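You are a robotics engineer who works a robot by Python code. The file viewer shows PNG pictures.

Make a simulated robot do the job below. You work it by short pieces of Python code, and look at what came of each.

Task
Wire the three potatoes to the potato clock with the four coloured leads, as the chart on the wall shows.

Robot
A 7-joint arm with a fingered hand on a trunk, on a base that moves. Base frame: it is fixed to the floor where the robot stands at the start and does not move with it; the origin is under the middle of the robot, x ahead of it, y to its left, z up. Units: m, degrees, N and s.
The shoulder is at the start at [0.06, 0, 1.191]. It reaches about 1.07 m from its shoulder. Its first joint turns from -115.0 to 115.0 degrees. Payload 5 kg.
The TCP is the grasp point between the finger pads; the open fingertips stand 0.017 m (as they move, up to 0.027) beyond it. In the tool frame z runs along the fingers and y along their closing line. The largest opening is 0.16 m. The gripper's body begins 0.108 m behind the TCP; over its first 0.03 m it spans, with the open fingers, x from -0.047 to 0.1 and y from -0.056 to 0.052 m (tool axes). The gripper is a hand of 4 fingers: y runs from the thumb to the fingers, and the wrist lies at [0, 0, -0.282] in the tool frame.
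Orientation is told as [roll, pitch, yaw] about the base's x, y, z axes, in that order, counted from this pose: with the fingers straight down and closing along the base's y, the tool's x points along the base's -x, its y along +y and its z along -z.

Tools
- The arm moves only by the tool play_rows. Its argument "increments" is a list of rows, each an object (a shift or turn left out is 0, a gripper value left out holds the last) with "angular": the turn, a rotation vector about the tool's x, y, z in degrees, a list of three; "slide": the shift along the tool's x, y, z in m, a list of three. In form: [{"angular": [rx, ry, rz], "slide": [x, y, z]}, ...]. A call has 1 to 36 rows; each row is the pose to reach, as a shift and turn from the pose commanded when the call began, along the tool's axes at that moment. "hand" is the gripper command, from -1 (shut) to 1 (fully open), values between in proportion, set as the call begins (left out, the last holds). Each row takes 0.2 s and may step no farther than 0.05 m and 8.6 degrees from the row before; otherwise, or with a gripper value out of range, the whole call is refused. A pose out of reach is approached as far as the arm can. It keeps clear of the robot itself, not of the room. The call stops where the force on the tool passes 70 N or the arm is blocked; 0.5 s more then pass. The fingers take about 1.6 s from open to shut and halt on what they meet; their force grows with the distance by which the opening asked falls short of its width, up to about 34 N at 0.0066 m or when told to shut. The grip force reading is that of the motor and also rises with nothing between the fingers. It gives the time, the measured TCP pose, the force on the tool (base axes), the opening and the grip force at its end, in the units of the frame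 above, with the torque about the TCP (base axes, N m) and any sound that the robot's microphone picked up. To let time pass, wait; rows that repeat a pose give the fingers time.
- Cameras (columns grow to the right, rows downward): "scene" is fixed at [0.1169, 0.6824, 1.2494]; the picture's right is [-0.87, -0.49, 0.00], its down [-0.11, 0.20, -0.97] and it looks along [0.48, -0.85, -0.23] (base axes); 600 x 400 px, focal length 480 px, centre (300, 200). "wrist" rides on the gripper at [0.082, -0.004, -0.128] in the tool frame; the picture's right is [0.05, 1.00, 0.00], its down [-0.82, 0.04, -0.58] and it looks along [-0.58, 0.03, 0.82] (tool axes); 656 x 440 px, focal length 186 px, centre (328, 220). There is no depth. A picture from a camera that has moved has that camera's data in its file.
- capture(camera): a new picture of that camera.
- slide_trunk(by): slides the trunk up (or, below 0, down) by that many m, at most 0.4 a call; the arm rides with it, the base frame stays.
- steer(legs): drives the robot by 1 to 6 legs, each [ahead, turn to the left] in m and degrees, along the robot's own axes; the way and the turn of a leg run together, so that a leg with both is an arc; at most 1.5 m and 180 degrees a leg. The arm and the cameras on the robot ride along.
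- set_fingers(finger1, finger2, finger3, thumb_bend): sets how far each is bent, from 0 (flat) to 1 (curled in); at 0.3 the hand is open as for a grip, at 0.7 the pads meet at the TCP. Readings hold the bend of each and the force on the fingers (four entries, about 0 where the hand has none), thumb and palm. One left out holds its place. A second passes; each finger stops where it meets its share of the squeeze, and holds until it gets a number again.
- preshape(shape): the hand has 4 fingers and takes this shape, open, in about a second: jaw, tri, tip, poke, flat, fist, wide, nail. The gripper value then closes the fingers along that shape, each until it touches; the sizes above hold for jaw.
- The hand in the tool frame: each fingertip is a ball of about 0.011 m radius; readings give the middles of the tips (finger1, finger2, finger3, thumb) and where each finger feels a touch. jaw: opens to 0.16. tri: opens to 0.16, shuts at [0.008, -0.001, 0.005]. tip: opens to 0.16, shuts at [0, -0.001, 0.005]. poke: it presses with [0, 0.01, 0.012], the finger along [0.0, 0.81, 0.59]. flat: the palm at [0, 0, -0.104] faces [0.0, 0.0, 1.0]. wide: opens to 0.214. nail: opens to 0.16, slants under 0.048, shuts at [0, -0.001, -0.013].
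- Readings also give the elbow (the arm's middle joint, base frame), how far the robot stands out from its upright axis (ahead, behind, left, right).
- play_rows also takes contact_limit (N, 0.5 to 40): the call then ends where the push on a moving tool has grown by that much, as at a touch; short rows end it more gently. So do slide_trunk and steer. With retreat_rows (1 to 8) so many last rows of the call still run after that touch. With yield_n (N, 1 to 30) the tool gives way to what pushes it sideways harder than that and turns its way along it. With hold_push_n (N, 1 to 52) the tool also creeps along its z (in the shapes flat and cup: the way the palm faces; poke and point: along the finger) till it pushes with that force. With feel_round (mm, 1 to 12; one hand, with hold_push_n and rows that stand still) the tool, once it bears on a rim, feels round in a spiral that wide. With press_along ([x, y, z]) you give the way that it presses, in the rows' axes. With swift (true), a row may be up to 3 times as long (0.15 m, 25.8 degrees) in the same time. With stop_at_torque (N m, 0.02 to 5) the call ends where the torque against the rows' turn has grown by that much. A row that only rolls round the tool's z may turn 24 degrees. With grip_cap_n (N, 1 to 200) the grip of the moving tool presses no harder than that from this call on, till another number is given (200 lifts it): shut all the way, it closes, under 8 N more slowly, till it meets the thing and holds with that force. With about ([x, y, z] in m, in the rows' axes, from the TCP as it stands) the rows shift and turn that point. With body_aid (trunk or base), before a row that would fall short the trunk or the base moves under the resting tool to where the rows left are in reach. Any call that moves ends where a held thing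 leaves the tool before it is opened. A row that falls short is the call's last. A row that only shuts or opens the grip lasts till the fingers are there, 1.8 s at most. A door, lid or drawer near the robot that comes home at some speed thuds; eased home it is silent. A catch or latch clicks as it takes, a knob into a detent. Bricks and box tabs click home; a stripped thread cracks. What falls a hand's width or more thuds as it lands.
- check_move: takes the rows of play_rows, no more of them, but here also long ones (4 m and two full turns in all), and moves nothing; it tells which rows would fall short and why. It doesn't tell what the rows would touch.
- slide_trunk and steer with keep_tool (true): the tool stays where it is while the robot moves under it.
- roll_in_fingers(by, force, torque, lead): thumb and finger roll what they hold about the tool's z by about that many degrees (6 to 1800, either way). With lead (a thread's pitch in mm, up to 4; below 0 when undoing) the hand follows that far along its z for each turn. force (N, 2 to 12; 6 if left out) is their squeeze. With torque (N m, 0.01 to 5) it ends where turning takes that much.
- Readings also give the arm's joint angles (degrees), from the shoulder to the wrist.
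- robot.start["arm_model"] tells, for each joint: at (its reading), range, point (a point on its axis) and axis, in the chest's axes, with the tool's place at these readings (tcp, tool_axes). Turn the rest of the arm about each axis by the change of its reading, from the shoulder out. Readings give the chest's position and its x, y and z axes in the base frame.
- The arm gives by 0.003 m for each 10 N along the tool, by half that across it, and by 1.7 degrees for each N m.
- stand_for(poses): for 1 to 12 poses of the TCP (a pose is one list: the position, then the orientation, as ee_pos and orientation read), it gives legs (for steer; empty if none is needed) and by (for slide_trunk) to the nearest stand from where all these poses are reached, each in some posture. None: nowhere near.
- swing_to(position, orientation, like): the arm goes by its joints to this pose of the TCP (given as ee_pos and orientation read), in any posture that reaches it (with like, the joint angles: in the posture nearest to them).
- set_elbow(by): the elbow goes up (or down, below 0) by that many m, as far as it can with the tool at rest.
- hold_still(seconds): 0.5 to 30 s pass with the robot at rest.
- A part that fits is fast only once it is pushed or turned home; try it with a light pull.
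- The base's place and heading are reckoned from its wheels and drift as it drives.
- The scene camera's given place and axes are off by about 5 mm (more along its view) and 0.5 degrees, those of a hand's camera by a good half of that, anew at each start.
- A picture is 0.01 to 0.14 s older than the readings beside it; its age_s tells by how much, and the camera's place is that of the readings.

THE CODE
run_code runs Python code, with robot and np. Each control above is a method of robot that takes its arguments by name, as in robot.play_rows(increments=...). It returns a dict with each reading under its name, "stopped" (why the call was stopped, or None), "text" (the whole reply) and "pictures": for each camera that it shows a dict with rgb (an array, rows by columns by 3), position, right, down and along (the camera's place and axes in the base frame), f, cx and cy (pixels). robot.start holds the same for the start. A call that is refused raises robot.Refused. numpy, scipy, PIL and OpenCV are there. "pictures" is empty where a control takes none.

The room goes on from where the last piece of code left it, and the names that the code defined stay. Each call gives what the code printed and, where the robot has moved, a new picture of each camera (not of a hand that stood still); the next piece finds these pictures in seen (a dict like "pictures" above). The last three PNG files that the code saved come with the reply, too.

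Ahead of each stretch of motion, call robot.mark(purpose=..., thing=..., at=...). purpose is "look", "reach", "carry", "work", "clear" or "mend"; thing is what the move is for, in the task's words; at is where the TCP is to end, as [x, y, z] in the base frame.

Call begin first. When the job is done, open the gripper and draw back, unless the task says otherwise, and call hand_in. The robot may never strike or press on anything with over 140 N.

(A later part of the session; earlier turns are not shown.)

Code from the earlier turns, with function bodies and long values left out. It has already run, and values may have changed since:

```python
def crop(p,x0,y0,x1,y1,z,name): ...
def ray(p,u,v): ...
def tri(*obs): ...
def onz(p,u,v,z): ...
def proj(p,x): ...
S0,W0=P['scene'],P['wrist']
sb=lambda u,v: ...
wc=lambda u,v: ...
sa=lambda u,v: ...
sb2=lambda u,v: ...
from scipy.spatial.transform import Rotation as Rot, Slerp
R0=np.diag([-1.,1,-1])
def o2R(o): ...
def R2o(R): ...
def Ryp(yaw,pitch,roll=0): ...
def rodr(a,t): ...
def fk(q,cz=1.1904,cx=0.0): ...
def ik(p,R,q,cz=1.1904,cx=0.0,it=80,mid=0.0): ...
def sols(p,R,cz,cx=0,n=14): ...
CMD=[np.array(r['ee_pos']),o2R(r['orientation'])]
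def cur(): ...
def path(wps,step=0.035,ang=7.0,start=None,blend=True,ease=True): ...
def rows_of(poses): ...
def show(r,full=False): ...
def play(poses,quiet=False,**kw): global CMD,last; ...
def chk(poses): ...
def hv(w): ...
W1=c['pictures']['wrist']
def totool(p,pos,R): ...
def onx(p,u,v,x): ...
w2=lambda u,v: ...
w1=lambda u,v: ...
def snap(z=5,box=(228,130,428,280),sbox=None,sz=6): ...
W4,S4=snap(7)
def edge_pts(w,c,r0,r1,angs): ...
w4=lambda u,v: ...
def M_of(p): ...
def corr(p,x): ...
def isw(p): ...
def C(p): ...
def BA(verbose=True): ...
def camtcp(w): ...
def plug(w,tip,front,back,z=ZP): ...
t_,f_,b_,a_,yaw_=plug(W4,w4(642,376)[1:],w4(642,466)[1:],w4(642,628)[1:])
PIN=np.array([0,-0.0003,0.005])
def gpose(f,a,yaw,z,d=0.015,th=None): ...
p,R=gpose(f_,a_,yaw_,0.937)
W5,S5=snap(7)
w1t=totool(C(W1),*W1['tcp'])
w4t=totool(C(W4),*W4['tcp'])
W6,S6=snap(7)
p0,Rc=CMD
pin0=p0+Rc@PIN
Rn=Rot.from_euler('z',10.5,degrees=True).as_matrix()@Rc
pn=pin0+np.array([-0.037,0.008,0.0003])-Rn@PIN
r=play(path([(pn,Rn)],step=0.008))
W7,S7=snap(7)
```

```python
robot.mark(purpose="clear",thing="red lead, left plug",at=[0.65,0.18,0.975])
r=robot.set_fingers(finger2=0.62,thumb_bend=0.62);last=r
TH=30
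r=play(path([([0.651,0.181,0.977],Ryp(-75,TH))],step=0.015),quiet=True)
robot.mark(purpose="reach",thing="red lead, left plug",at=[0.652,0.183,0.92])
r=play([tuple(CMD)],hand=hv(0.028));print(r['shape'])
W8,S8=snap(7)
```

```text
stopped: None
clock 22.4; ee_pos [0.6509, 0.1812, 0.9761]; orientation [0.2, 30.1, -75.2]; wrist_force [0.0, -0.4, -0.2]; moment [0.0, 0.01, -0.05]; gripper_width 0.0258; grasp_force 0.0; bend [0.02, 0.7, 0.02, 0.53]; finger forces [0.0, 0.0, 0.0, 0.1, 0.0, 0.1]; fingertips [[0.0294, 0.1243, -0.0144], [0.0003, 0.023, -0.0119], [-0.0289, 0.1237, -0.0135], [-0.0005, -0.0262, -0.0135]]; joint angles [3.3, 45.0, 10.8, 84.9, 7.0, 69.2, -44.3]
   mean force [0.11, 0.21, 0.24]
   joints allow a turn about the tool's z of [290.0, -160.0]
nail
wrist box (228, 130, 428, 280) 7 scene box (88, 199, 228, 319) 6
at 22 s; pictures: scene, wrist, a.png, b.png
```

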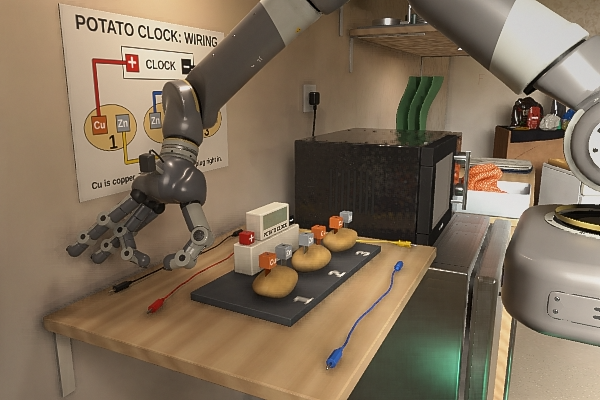

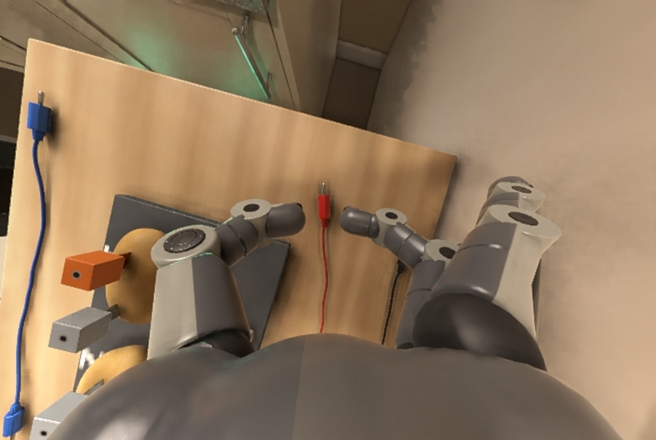

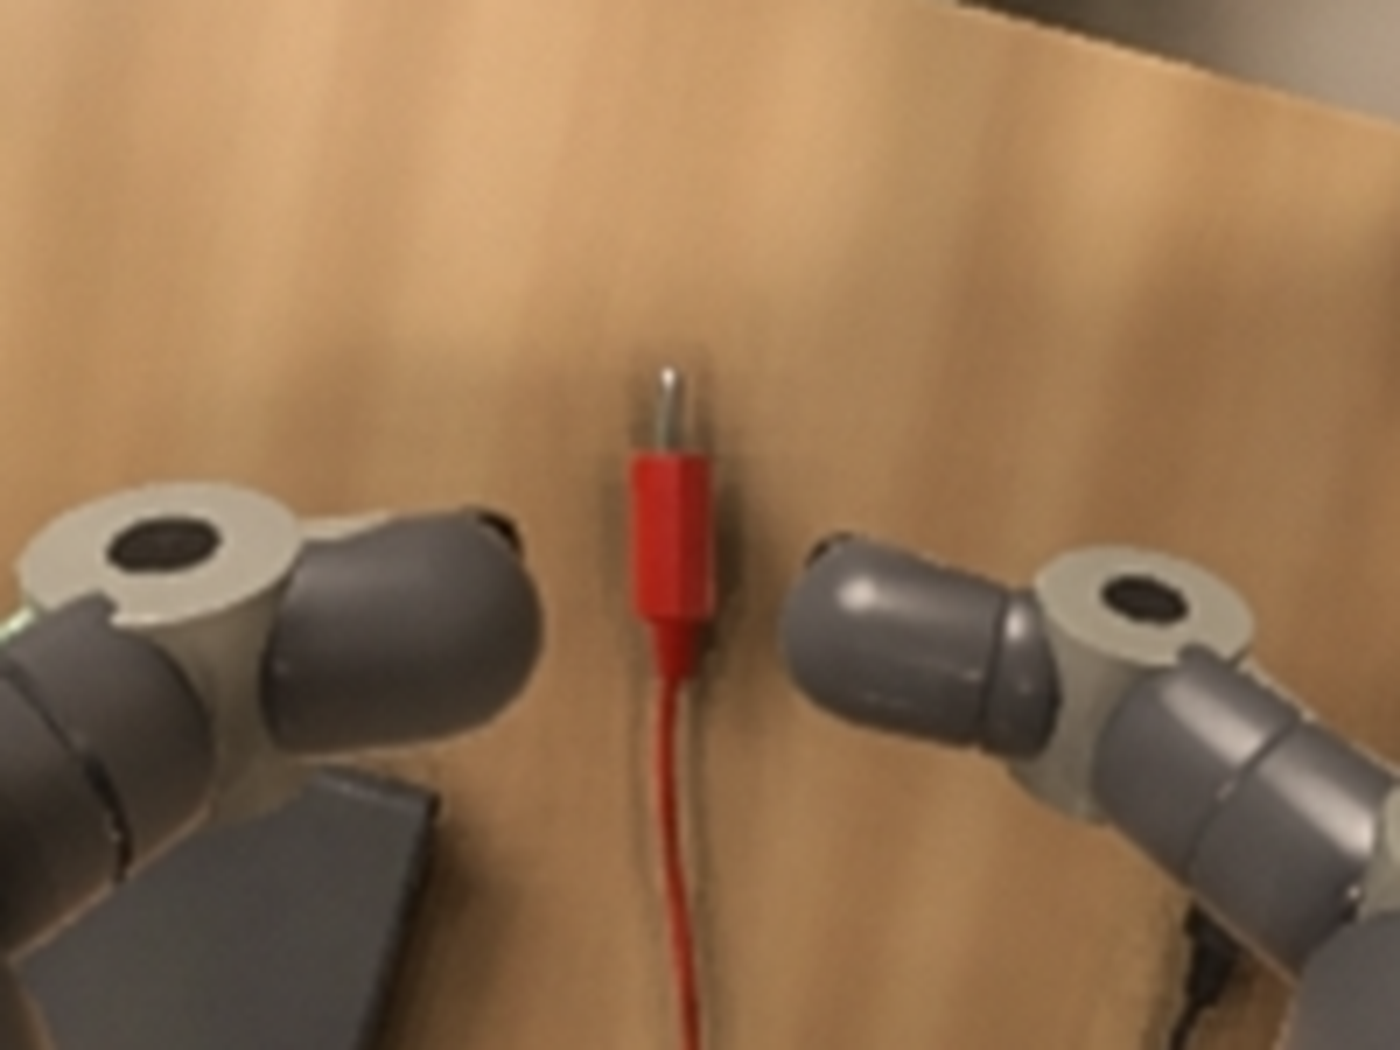

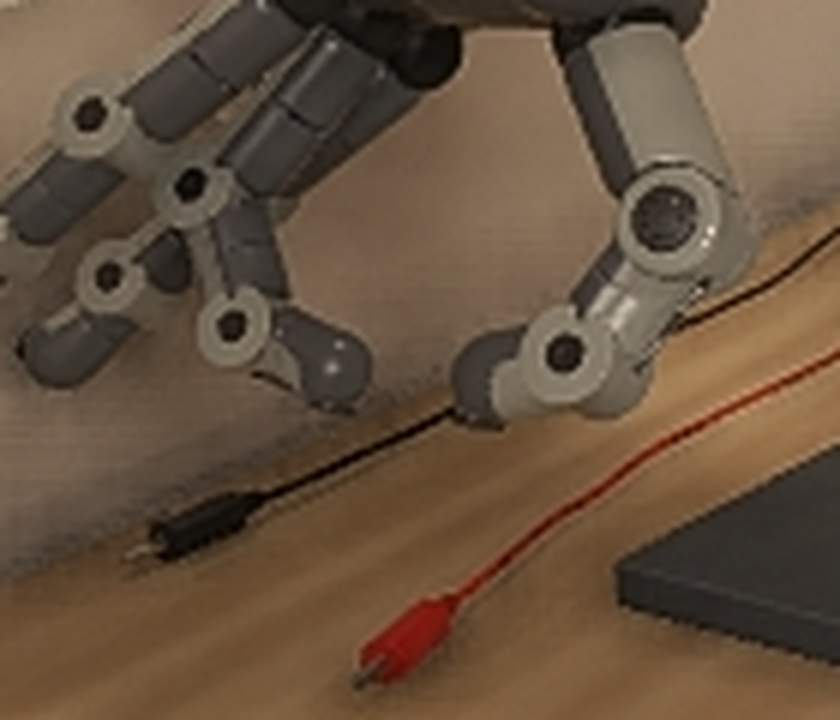

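```python
W8['ee']=W8['tcp'];W8['tcp']=camtcp(W8)
wk=lambda u,v:(228+u/7,130+v/7)
ZP=0.9178
t_,f_,b_,a_,yaw_=plug(W8,wk(668,367),wk(670,457),wk(676,617))
PIN=np.array([0,-0.0008,-0.0127])
r=robot.set_fingers(finger3=1.0);last=r;show(r)
r=robot.hold_still(seconds=2.5);last=r;show(r)
print(gpose(f_,a_,yaw_,0.925,d=0.0195), W8['tcp'][0], CMD[0])
```

```text
tip [0.6426 0.2082 0.9183] front [0.6472 0.1948 0.9183] back [0.6557 0.1705 0.9183] pin 0.014217934806845644 body 0.025728685710876963 yaw -70.92541466417654
stopped: None
clock 23.7; ee_pos [0.6509, 0.1812, 0.976]; orientation [0.2, 30.1, -75.2]; wrist_force [-0.7, 0.2, 0.1]; moment [-0.02, 0.02, 0.0]; gripper_width 0.1399; grasp_force 0.0; bend [0.02, 0.68, 0.44, 0.53]; finger forces [0.1, 0.0, 0.0, 0.0, 0.0, 0.0]; fingertips [[0.03, 0.1246, -0.0157], [-0.0004, 0.0239, -0.0123], [-0.0313, 0.0596, 0.0145], [0.0002, -0.0267, -0.0135]]; joint angles [3.3, 45.0, 10.8, 84.9, 7.0, 69.2, -44.3]
   mean force [-0.25, -0.24, -0.28]
stopped: None
clock 26.2; ee_pos [0.6509, 0.1812, 0.976]; orientation [0.2, 30.1, -75.2]; wrist_force [-1.0, 0.2, 0.9]; moment [-0.01, 0.01, 0.01]; gripper_width 0.1393; grasp_force 0.0; bend [0.02, 0.68, 0.88, 0.47]; finger forces [0.0, 0.0, 0.1, 0.1, 0.1, 0.0]; fingertips [[0.03, 0.1246, -0.0157], [-0.0004, 0.0239, -0.0123], [-0.0301, -0.0243, -0.0241], [0.0002, -0.0267, -0.0135]]; joint angles [3.3, 45.0, 10.8, 84.9, 7.0, 69.2, -44.3]
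   mean force [0.19, -0.13, -0.07]
(array([0.6522, 0.1826, 0.925 ]), array([[-0.283 ,  0.9451, -0.1634],
       [ 0.8185,  0.3268,  0.4725],
       [ 0.5   ,  0.    , -0.866 ]])) [0.6513 0.181  0.9771] [0.651 0.181 0.977]
at 26 s; pictures: scene, wrist
```

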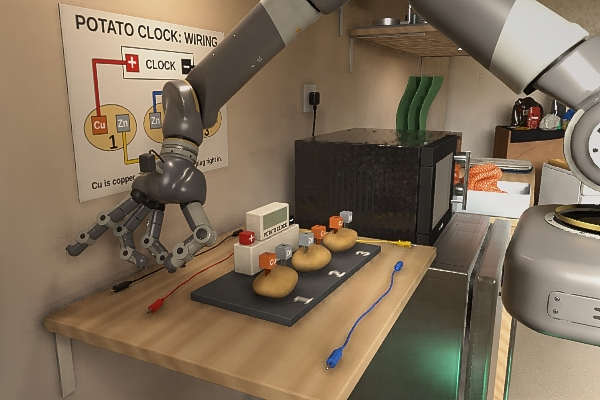

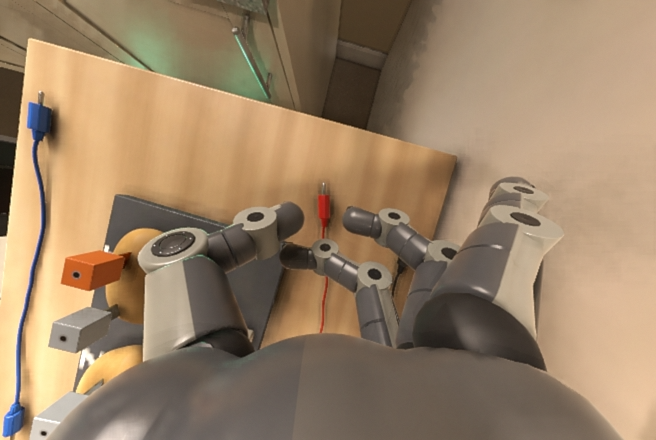

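```python
W9,S9=snap(5,box=(130,150,430,330));W9['tcp']=camtcp(W9)
w9t=totool(C(W9),*W9['tcp']);w8t=totool(C(W8),*W8['tcp'])
print('before',onx(w8t,251.4,207.9,0.014),onx(w8t,183,241,0.016),onx(w8t,391.5,215.5,0.012))
print('now',onx(w9t,255,217,0.014),onx(w9t,172,245,0.016),onx(w9t,394,216,0.012))
```

```text
wrist box (130, 150, 430, 330) 5 scene box (88, 199, 228, 319) 6
before [ 0.014  -0.0482 -0.0235] [ 0.016  -0.0691 -0.0594] [ 0.012   0.0459 -0.0224]
now [ 0.014  -0.0426 -0.0337] [ 0.016  -0.0723 -0.0624] [ 0.012   0.0475 -0.0229]
at 26 s; pictures: a.png, b.png
```

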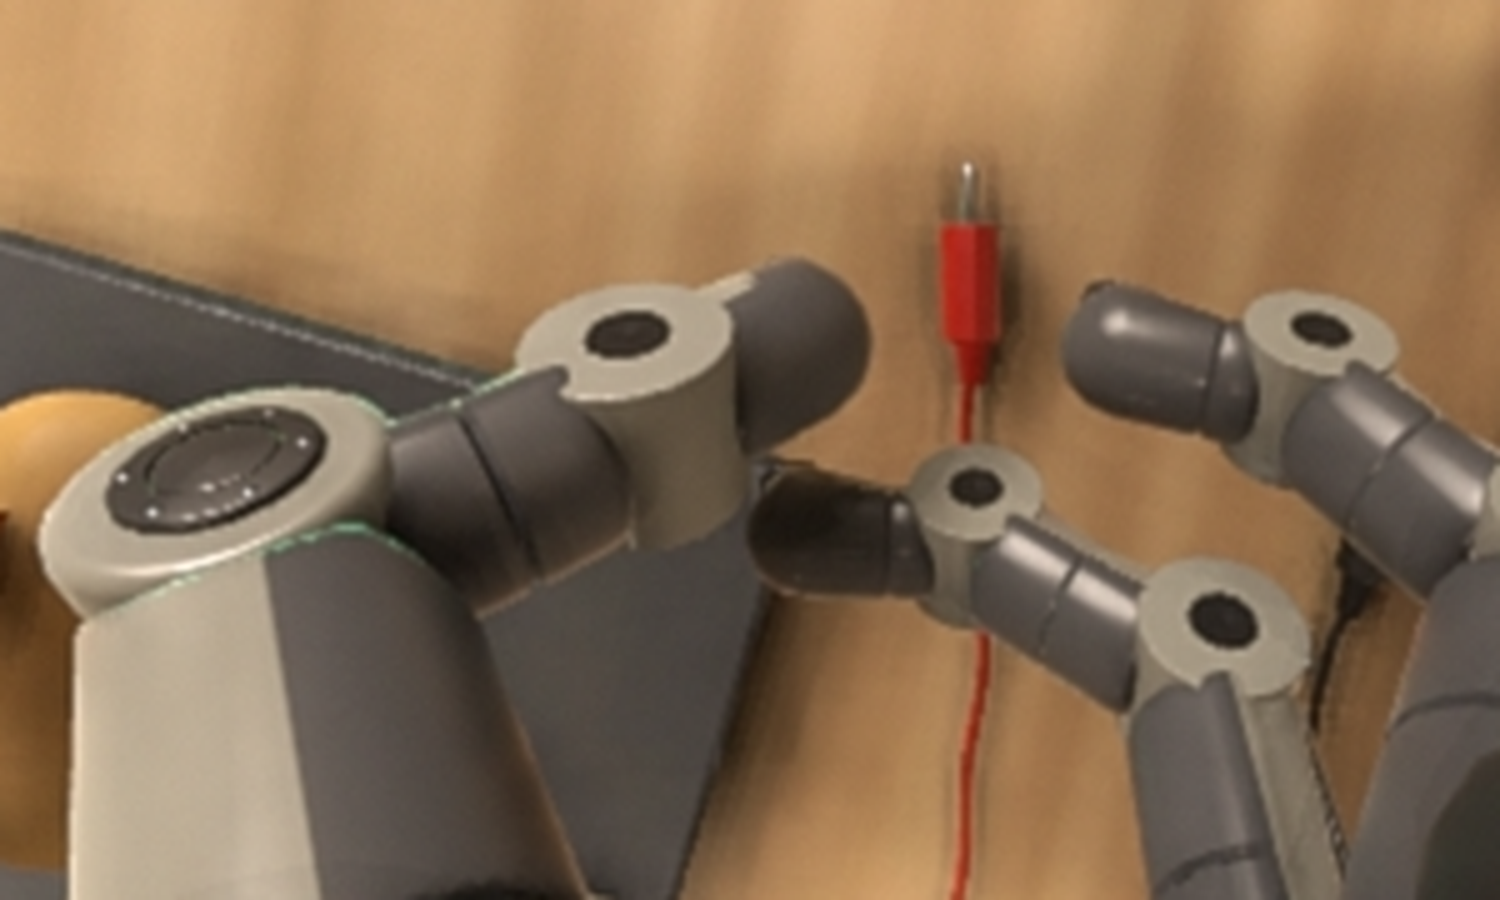

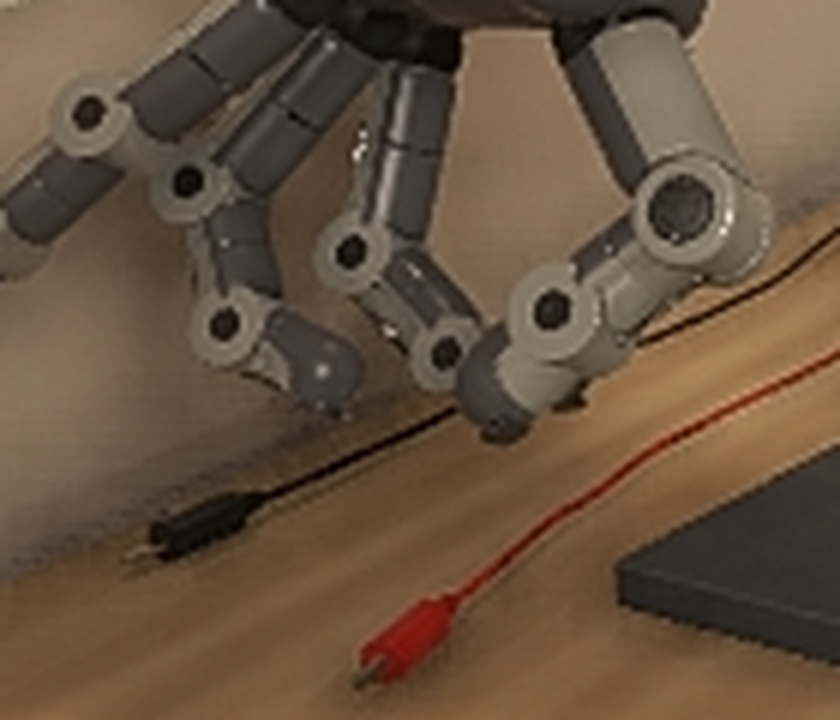

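```python
def Rg(yaw,th,phi=0):
    return Rot.from_euler('z',yaw,degrees=True).as_matrix()@Rot.from_euler('x',phi,degrees=True).as_matrix()@Rot.from_euler('y',th,degrees=True).as_matrix()@R0
def gpose(f,a,yaw,z,d=0.0195,th=20,phi=2.2,off=0.0):
    R=Rg(yaw,th,phi);side=np.cross(a,[0,0,1.0]);side*=np.sign(side@R[:,1])
    p=f-a*d-R@PIN+side*off;p[2]=z;return p,R
p,R=gpose(f_,a_,yaw_,0.926,off=-0.004)
for t in ([0.03,0.124,-0.0145],[-0.03,0.124,-0.0145],[0,0.027,-0.012],[0,-0.03,-0.0135]): print(p+R@np.array(t))
robot.mark(purpose="reach",thing="red lead, left plug",at=[p[0],p[1],0.916])
r=play(path([(p+[0,0,0.045],R)],step=0.002,ang=1.3),hand=hv(0.032))
print(r['shape'])
```

```text
[0.7582 0.2417 0.9546]
[0.7773 0.1887 0.9341]
[0.6759 0.1843 0.9383]
[0.6222 0.1652 0.9375]
stopped: None
clock 28.5; ee_pos [0.6509, 0.1804, 0.9702]; orientation [2.8, 20.1, -70.3]; wrist_force [0.3, -0.6, 0.6]; moment [-0.01, 0.04, -0.01]; gripper_width 0.0311; grasp_force 0.0; bend [0.01, 0.67, 0.02, 0.52]; finger forces [0.1, 0.2, 0.1, 0.0, 0.1, 0.0]; fingertips [[0.03, 0.1246, -0.0157], [0.0001, 0.0259, -0.0127], [-0.0294, 0.1251, -0.0158], [0.0003, -0.0292, -0.0147]]; joint angles [-2.6, 41.9, 7.5, 87.6, 2.0, 62.7, -39.7]
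   joints allow a turn about the tool's z of [290.0, -170.0]
nail
at 28 s; pictures: scene, wrist
```

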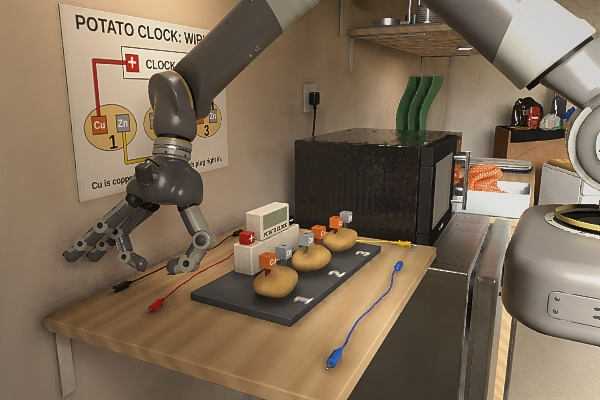

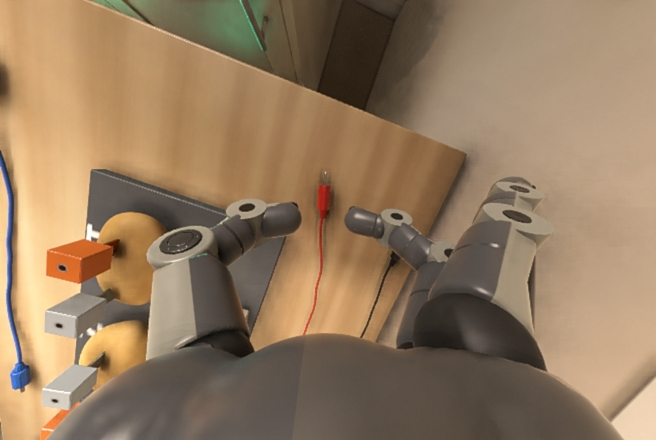

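```python
r=play(path([(p+[0,0,-0.004],R)],step=0.015),quiet=True)
r=play(path([(p+[0,0,-0.016],R)],step=0.002,ease=False),contact_limit=2.5)
W10,S10=snap(7)
```

```text
stopped: stopped in row 6: the force on the tool changed by as much as was asked; the commanded pose now lies on the row's line, as far along as the tool got
clock 31.5; ee_pos [0.65, 0.1793, 0.9134]; orientation [2.7, 20.0, -70.1]; wrist_force [-0.9, 0.0, 1.8]; moment [-0.08, 0.03, 0.03]; gripper_width 0.0322; grasp_force 0.1; bend [0.01, 0.67, 0.02, 0.52]; finger forces [0.1, 0.1, 0.0, 0.0, 1.4, 0.0]; fingertips [[0.03, 0.1246, -0.0157], [0.0001, 0.0259, -0.0127], [-0.0294, 0.1251, -0.0158], [0.0003, -0.0292, -0.0147]]; joint angles [-2.3, 47.2, 8.0, 87.8, 4.1, 56.6, -39.7]
   touch [None, None, None, [-0.0081, -0.0201, -0.0016]]
   joints allow a turn about the tool's z of [290.0, -170.0]
   stopped in row 6 the force on the tool changed by as much as was asked; the commanded pose now lies on the row's line, as far along as the tool got
wrist box (228, 130, 428, 280) 7 scene box (92, 236, 232, 356) 6
at 32 s; pictures: scene, wrist, a.png, b.png
```

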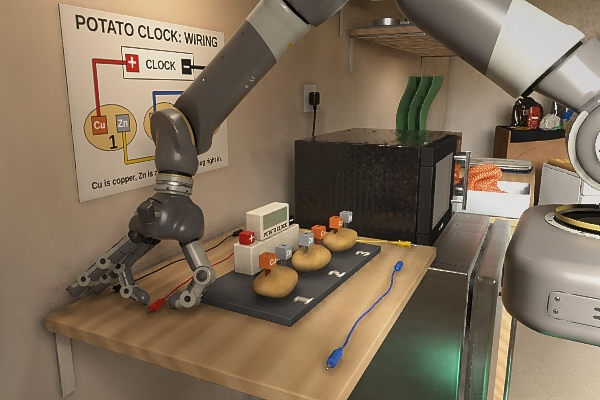

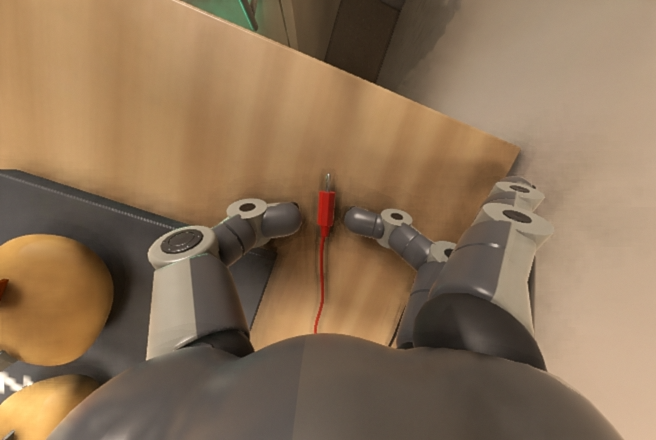

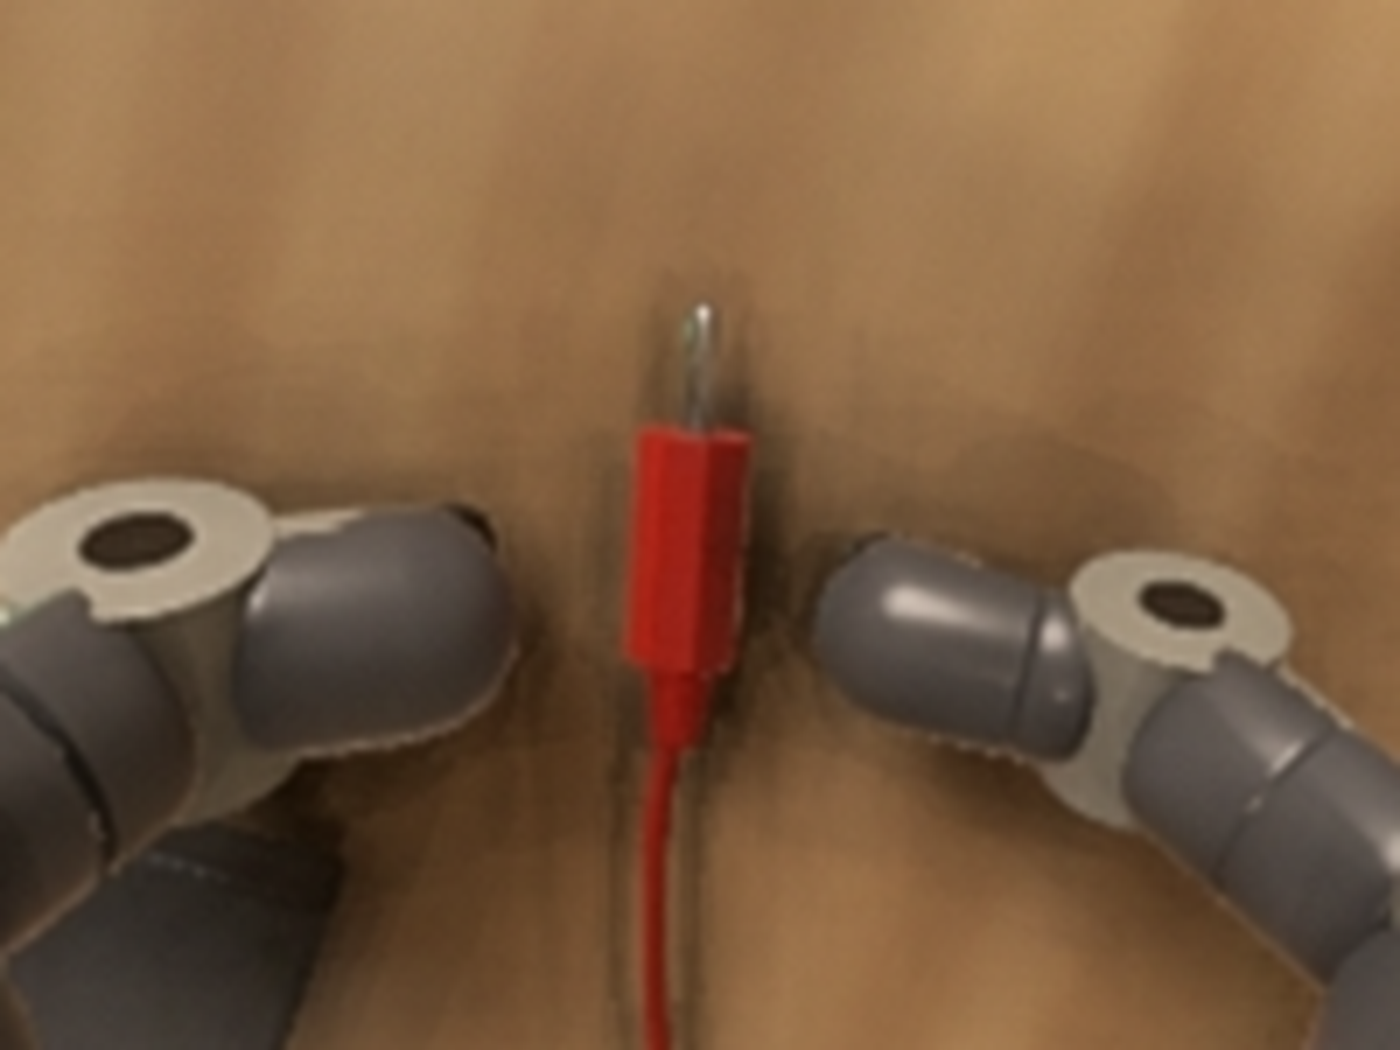

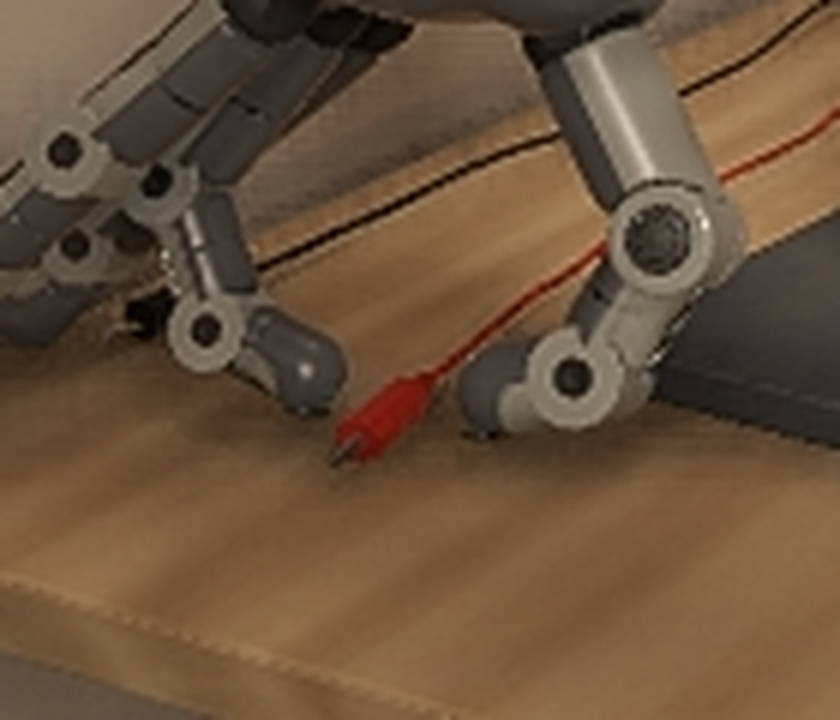

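```python
down_t=(CMD[1].T@np.array([0,0,-1.0])).tolist()
r=play([tuple(CMD)]*4,hand=-1,grip_cap_n=6,hold_push_n=3,press_along=down_t)
W11,S11=snap(7)
```

```text
stopped: None
clock 34.2; ee_pos [0.6529, 0.1792, 0.9146]; orientation [3.4, 19.6, -69.9]; wrist_force [1.5, -0.4, 4.1]; moment [0.03, -0.52, 0.04]; gripper_width 0.0047; grasp_force 5.9; bend [0.25, 0.74, 0.08, 0.59]; finger forces [0.1, 4.7, 4.2, 0.0, 4.8, 0.1]; fingertips [[0.0303, 0.0971, 0.0025], [0.0003, 0.0122, -0.0121], [-0.0304, 0.1181, -0.0102], [0.0, -0.0163, -0.0139]]; joint angles [-2.3, 46.8, 8.0, 88.2, 4.4, 55.5, -39.7]
   mean force [1.3, 0.33, 4.17]
   touch [None, [0.0022, 0.004, -0.0049], [-0.0331, 0.1182, -0.002], [0.0024, -0.0077, -0.0062]]
   joints allow a turn about the tool's z of [290.0, -170.0]
wrist box (228, 130, 428, 280) 7 scene box (91, 235, 231, 355) 6
at 34 s; pictures: scene, wrist, a.png, b.png
```

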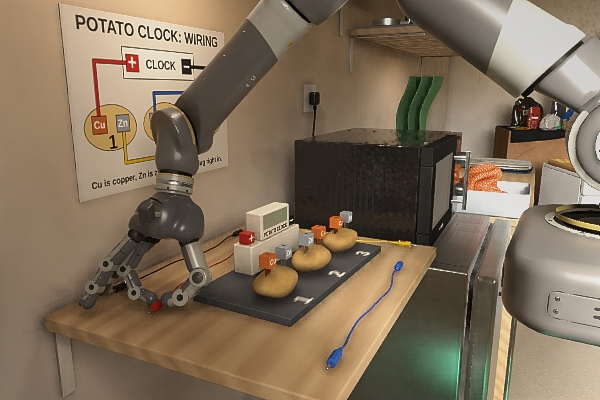

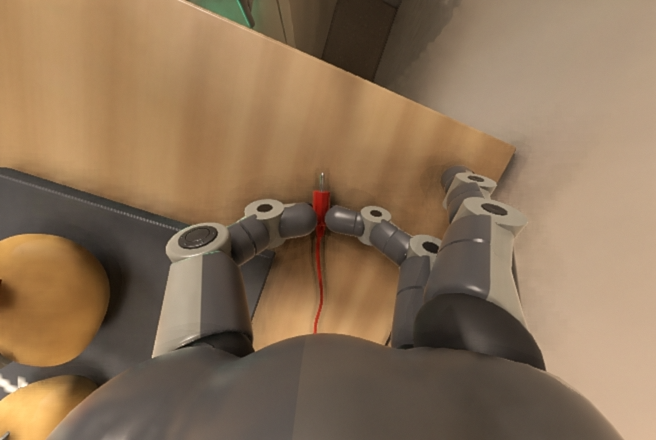

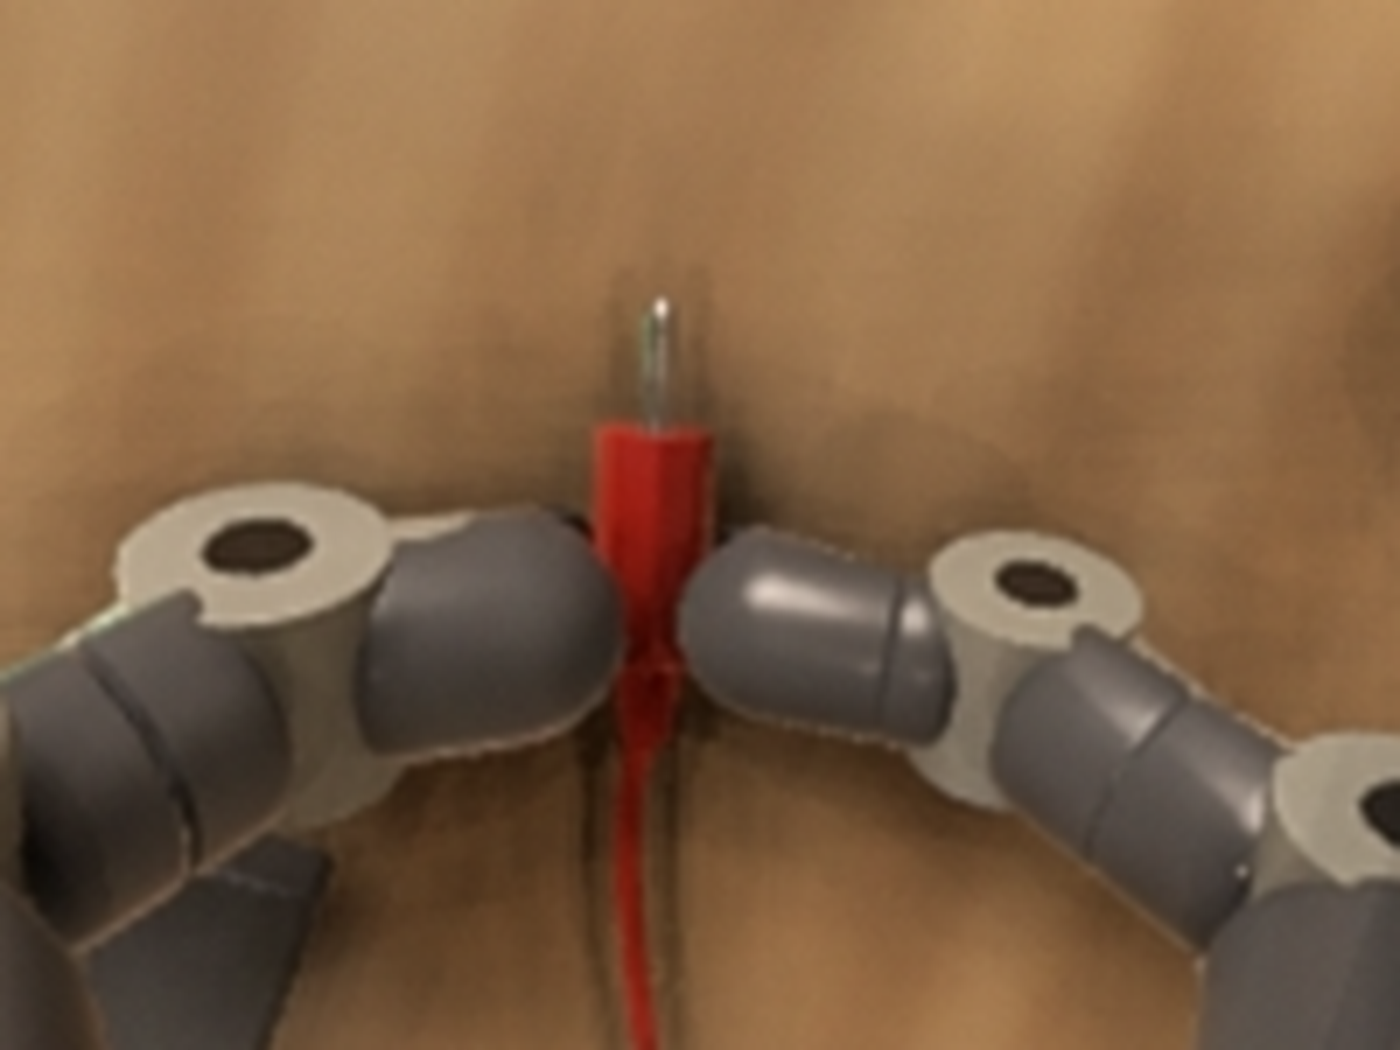

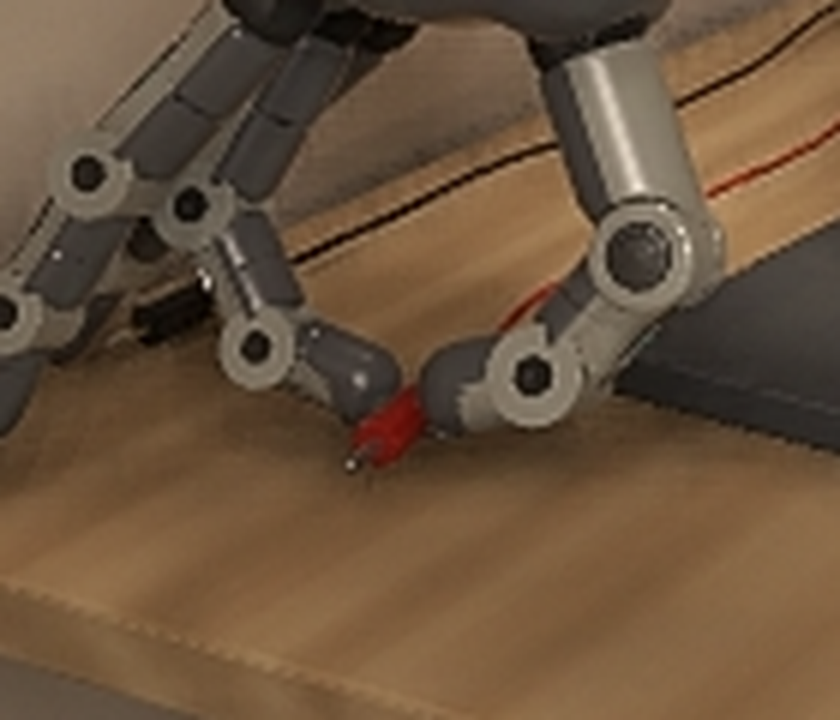

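```python
robot.mark(purpose="carry",thing="red lead, left plug",at=[0.645,0.17,0.965])
r=play(path([(CMD[0]+[-0.003,-0.002,0.016],CMD[1]),(CMD[0]+[-0.008,-0.012,0.05],CMD[1])],step=0.008,ease=False))
W12,S12=snap(7)
```

```text
stopped: None
clock 36.1; ee_pos [0.6426, 0.1681, 0.9619]; orientation [2.4, 20.0, -70.3]; wrist_force [-0.7, 0.6, -0.5]; moment [-0.01, -0.04, -0.01]; gripper_width 0.0046; grasp_force 3.0; bend [0.15, 0.74, 0.15, 0.59]; finger forces [0.1, 2.2, 0.0, 0.0, 2.3, 0.0]; fingertips [[0.0298, 0.1097, -0.0045], [-0.0003, 0.0111, -0.0107], [-0.0298, 0.1097, -0.0041], [0.0, -0.0163, -0.0139]]; joint angles [-1.4, 41.7, 7.8, 89.6, 2.2, 61.3, -40.4]
   touch [None, [0.0026, 0.0041, -0.0022], None, [0.0029, -0.0093, -0.0019]]
   joints allow a turn about the tool's z of [290.0, -170.0]
wrist box (228, 130, 428, 280) 7 scene box (99, 206, 239, 326) 6
at 36 s; pictures: scene, wrist, a.png, b.png
```

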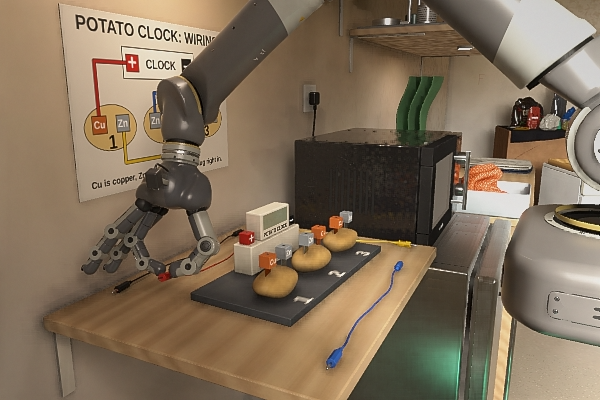

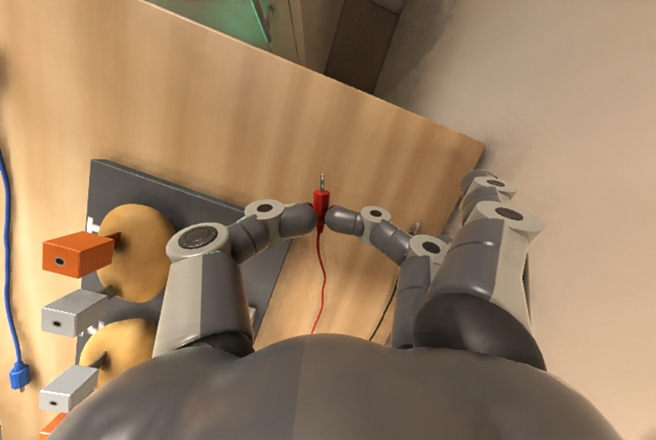

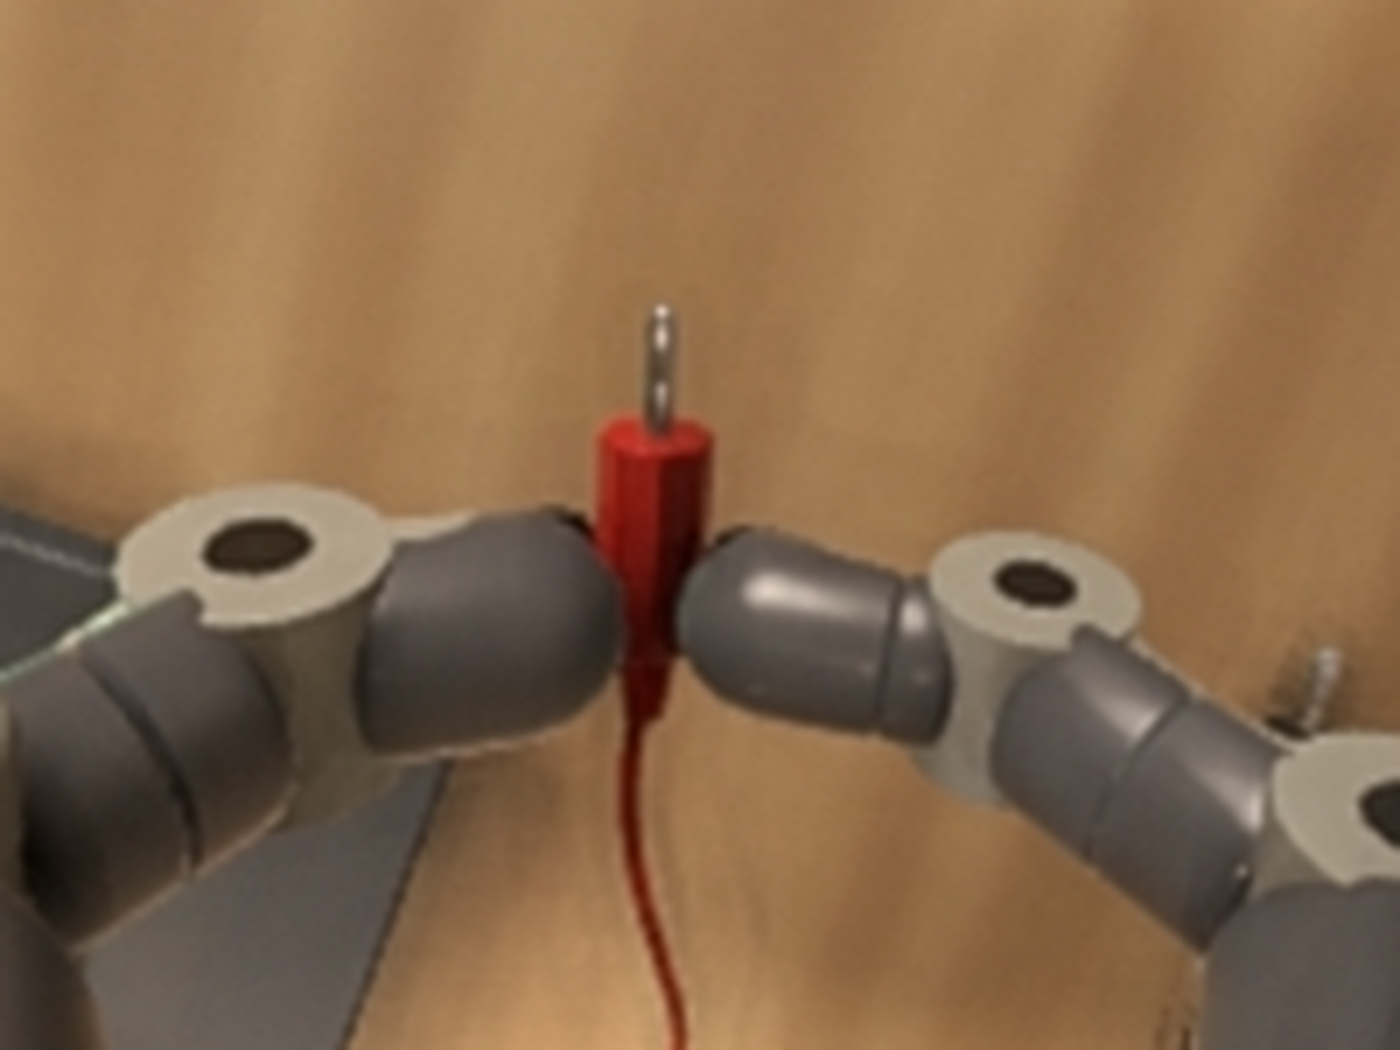

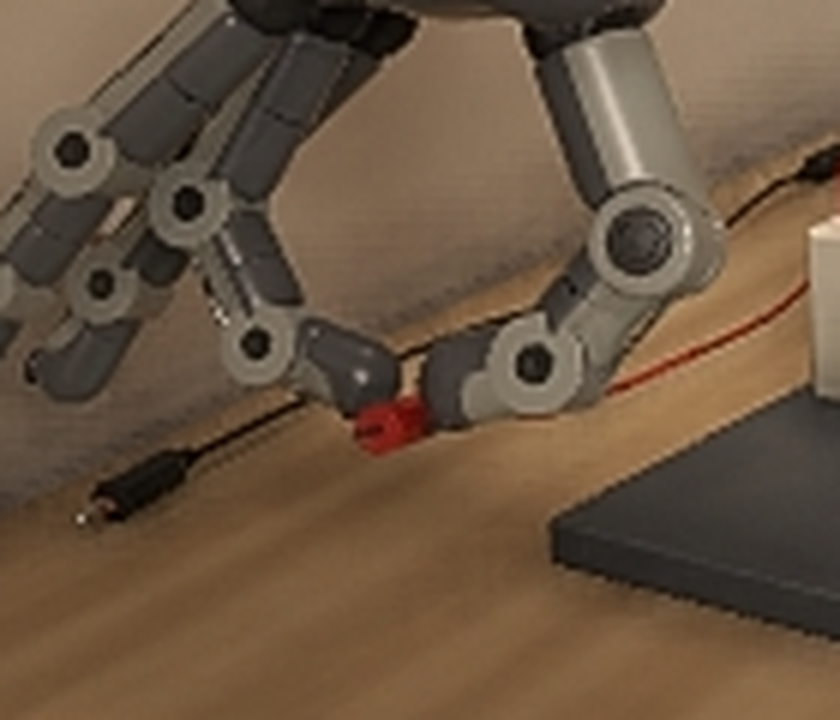

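```python
r=play([tuple(CMD)]*3,hand=-1,grip_cap_n=20)
W13,S13=snap(7)
```

```text
stopped: None
clock 37.2; ee_pos [0.644, 0.1675, 0.963]; orientation [2.4, 20.0, -70.3]; wrist_force [-0.2, -0.7, -0.6]; moment [0.02, 0.01, 0.0]; gripper_width 0.0038; grasp_force 8.6; bend [0.27, 0.74, 0.24, 0.59]; finger forces [0.0, 7.5, 0.0, 0.1, 7.6, 0.0]; fingertips [[0.0302, 0.0947, 0.0044], [0.0, 0.0105, -0.0127], [-0.0297, 0.0983, 0.0051], [0.0, -0.0163, -0.0139]]; joint angles [-1.4, 41.7, 7.8, 89.4, 2.1, 61.5, -40.4]
   mean force [-0.02, -0.22, -0.13]
   touch [None, [0.0014, 0.0041, -0.0019], None, [0.0027, -0.008, -0.0025]]
   joints allow a turn about the tool's z of [290.0, -170.0]
wrist box (228, 130, 428, 280) 7 scene box (98, 205, 238, 325) 6
at 37 s; pictures: scene, wrist, a.png, b.png
```

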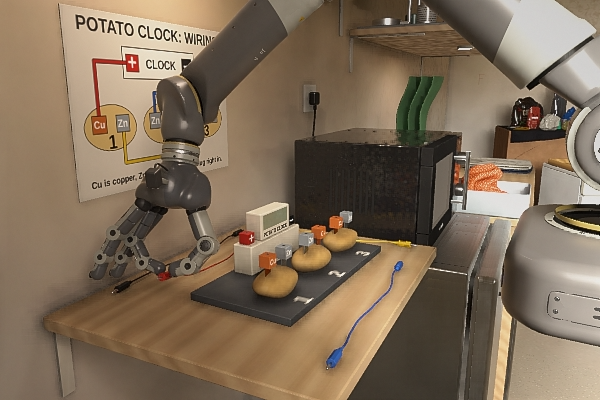

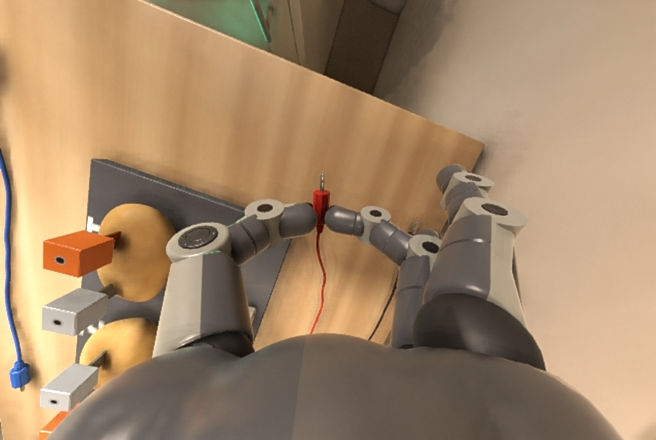

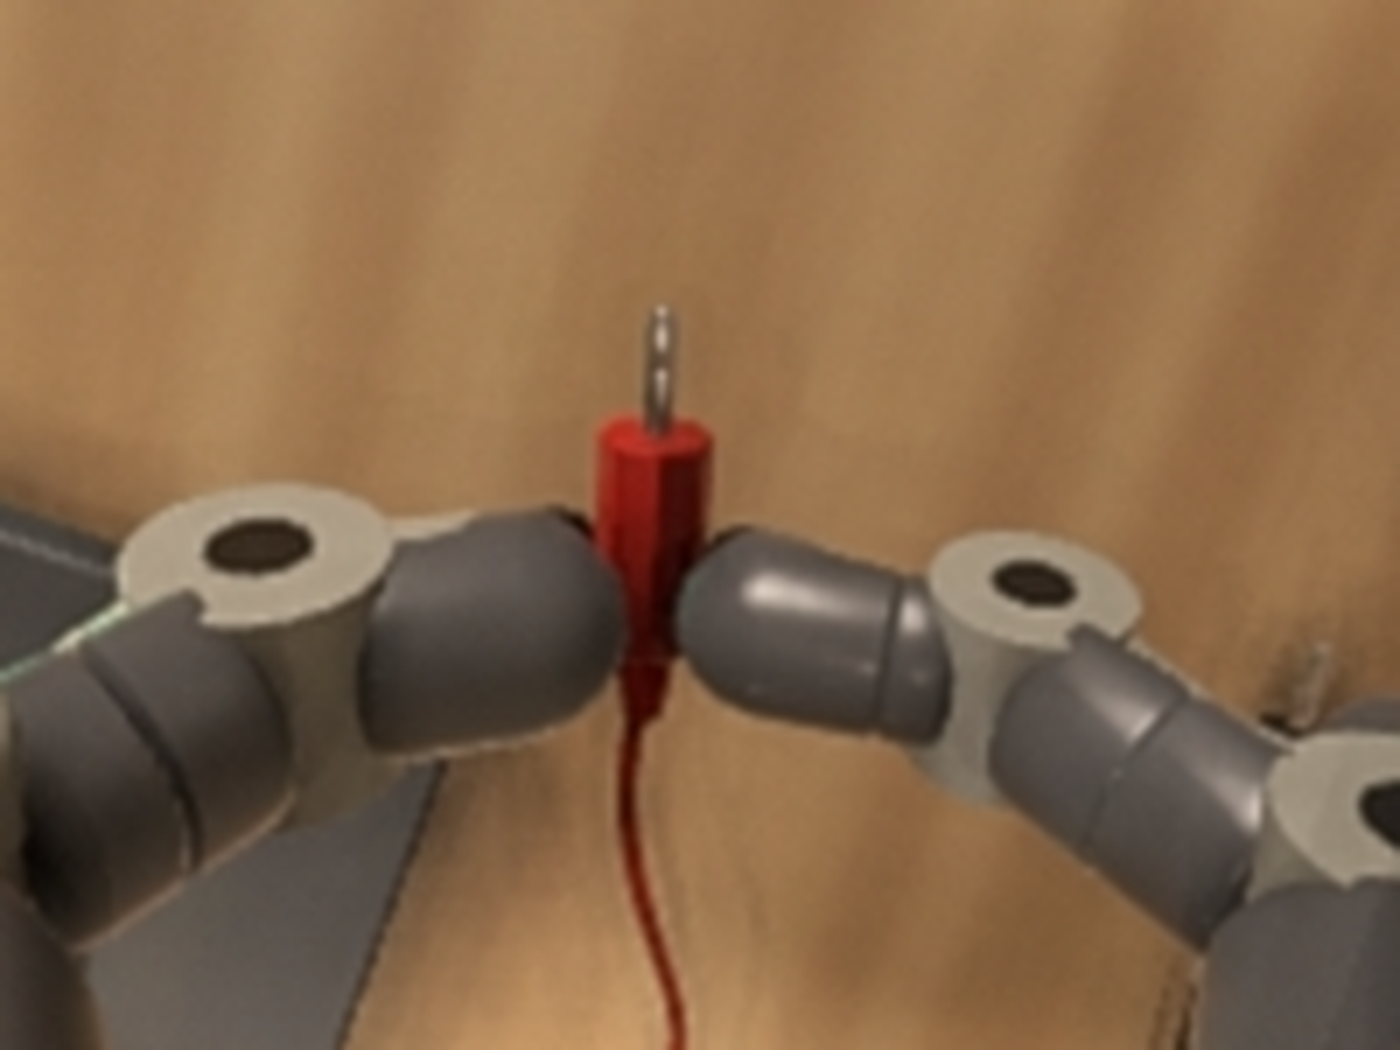

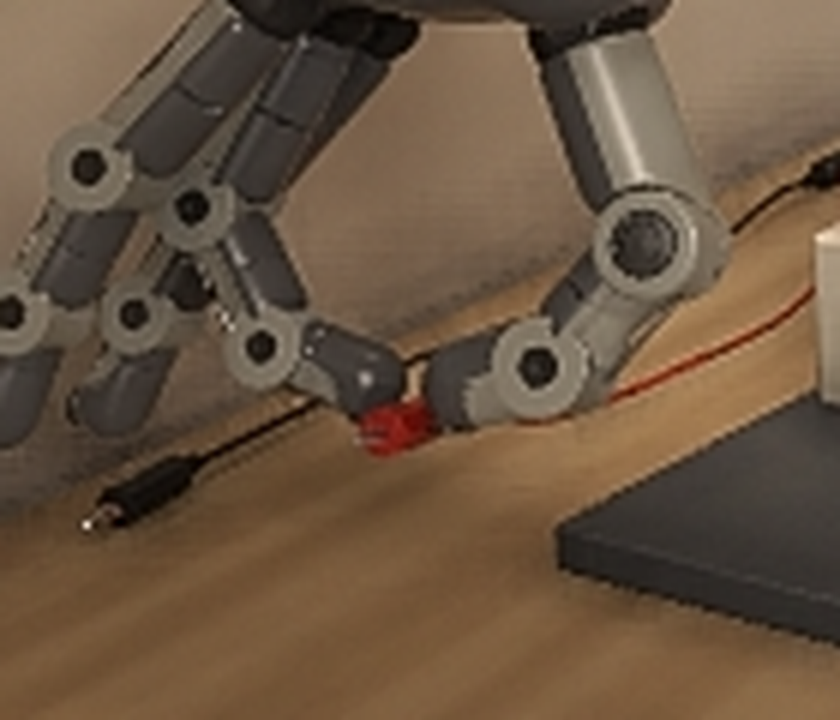

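```python
for w in (W5,W6,W7,W10,W11,W12,W13):
    w['ee']=w['tcp'];w['tcp']=camtcp(w)
crop(S13,145,260,185,290,30,'a.png')
crop(S0,228,195,298,265,16,'b.png')
im=np.vstack([W4['rgb'][:130],W5['rgb'][:130],W8['rgb'][:130]]);crop(im,0,0,400,390,3,'c.png')
```

```text
at 37 s; pictures: a.png, b.png, c.png
```

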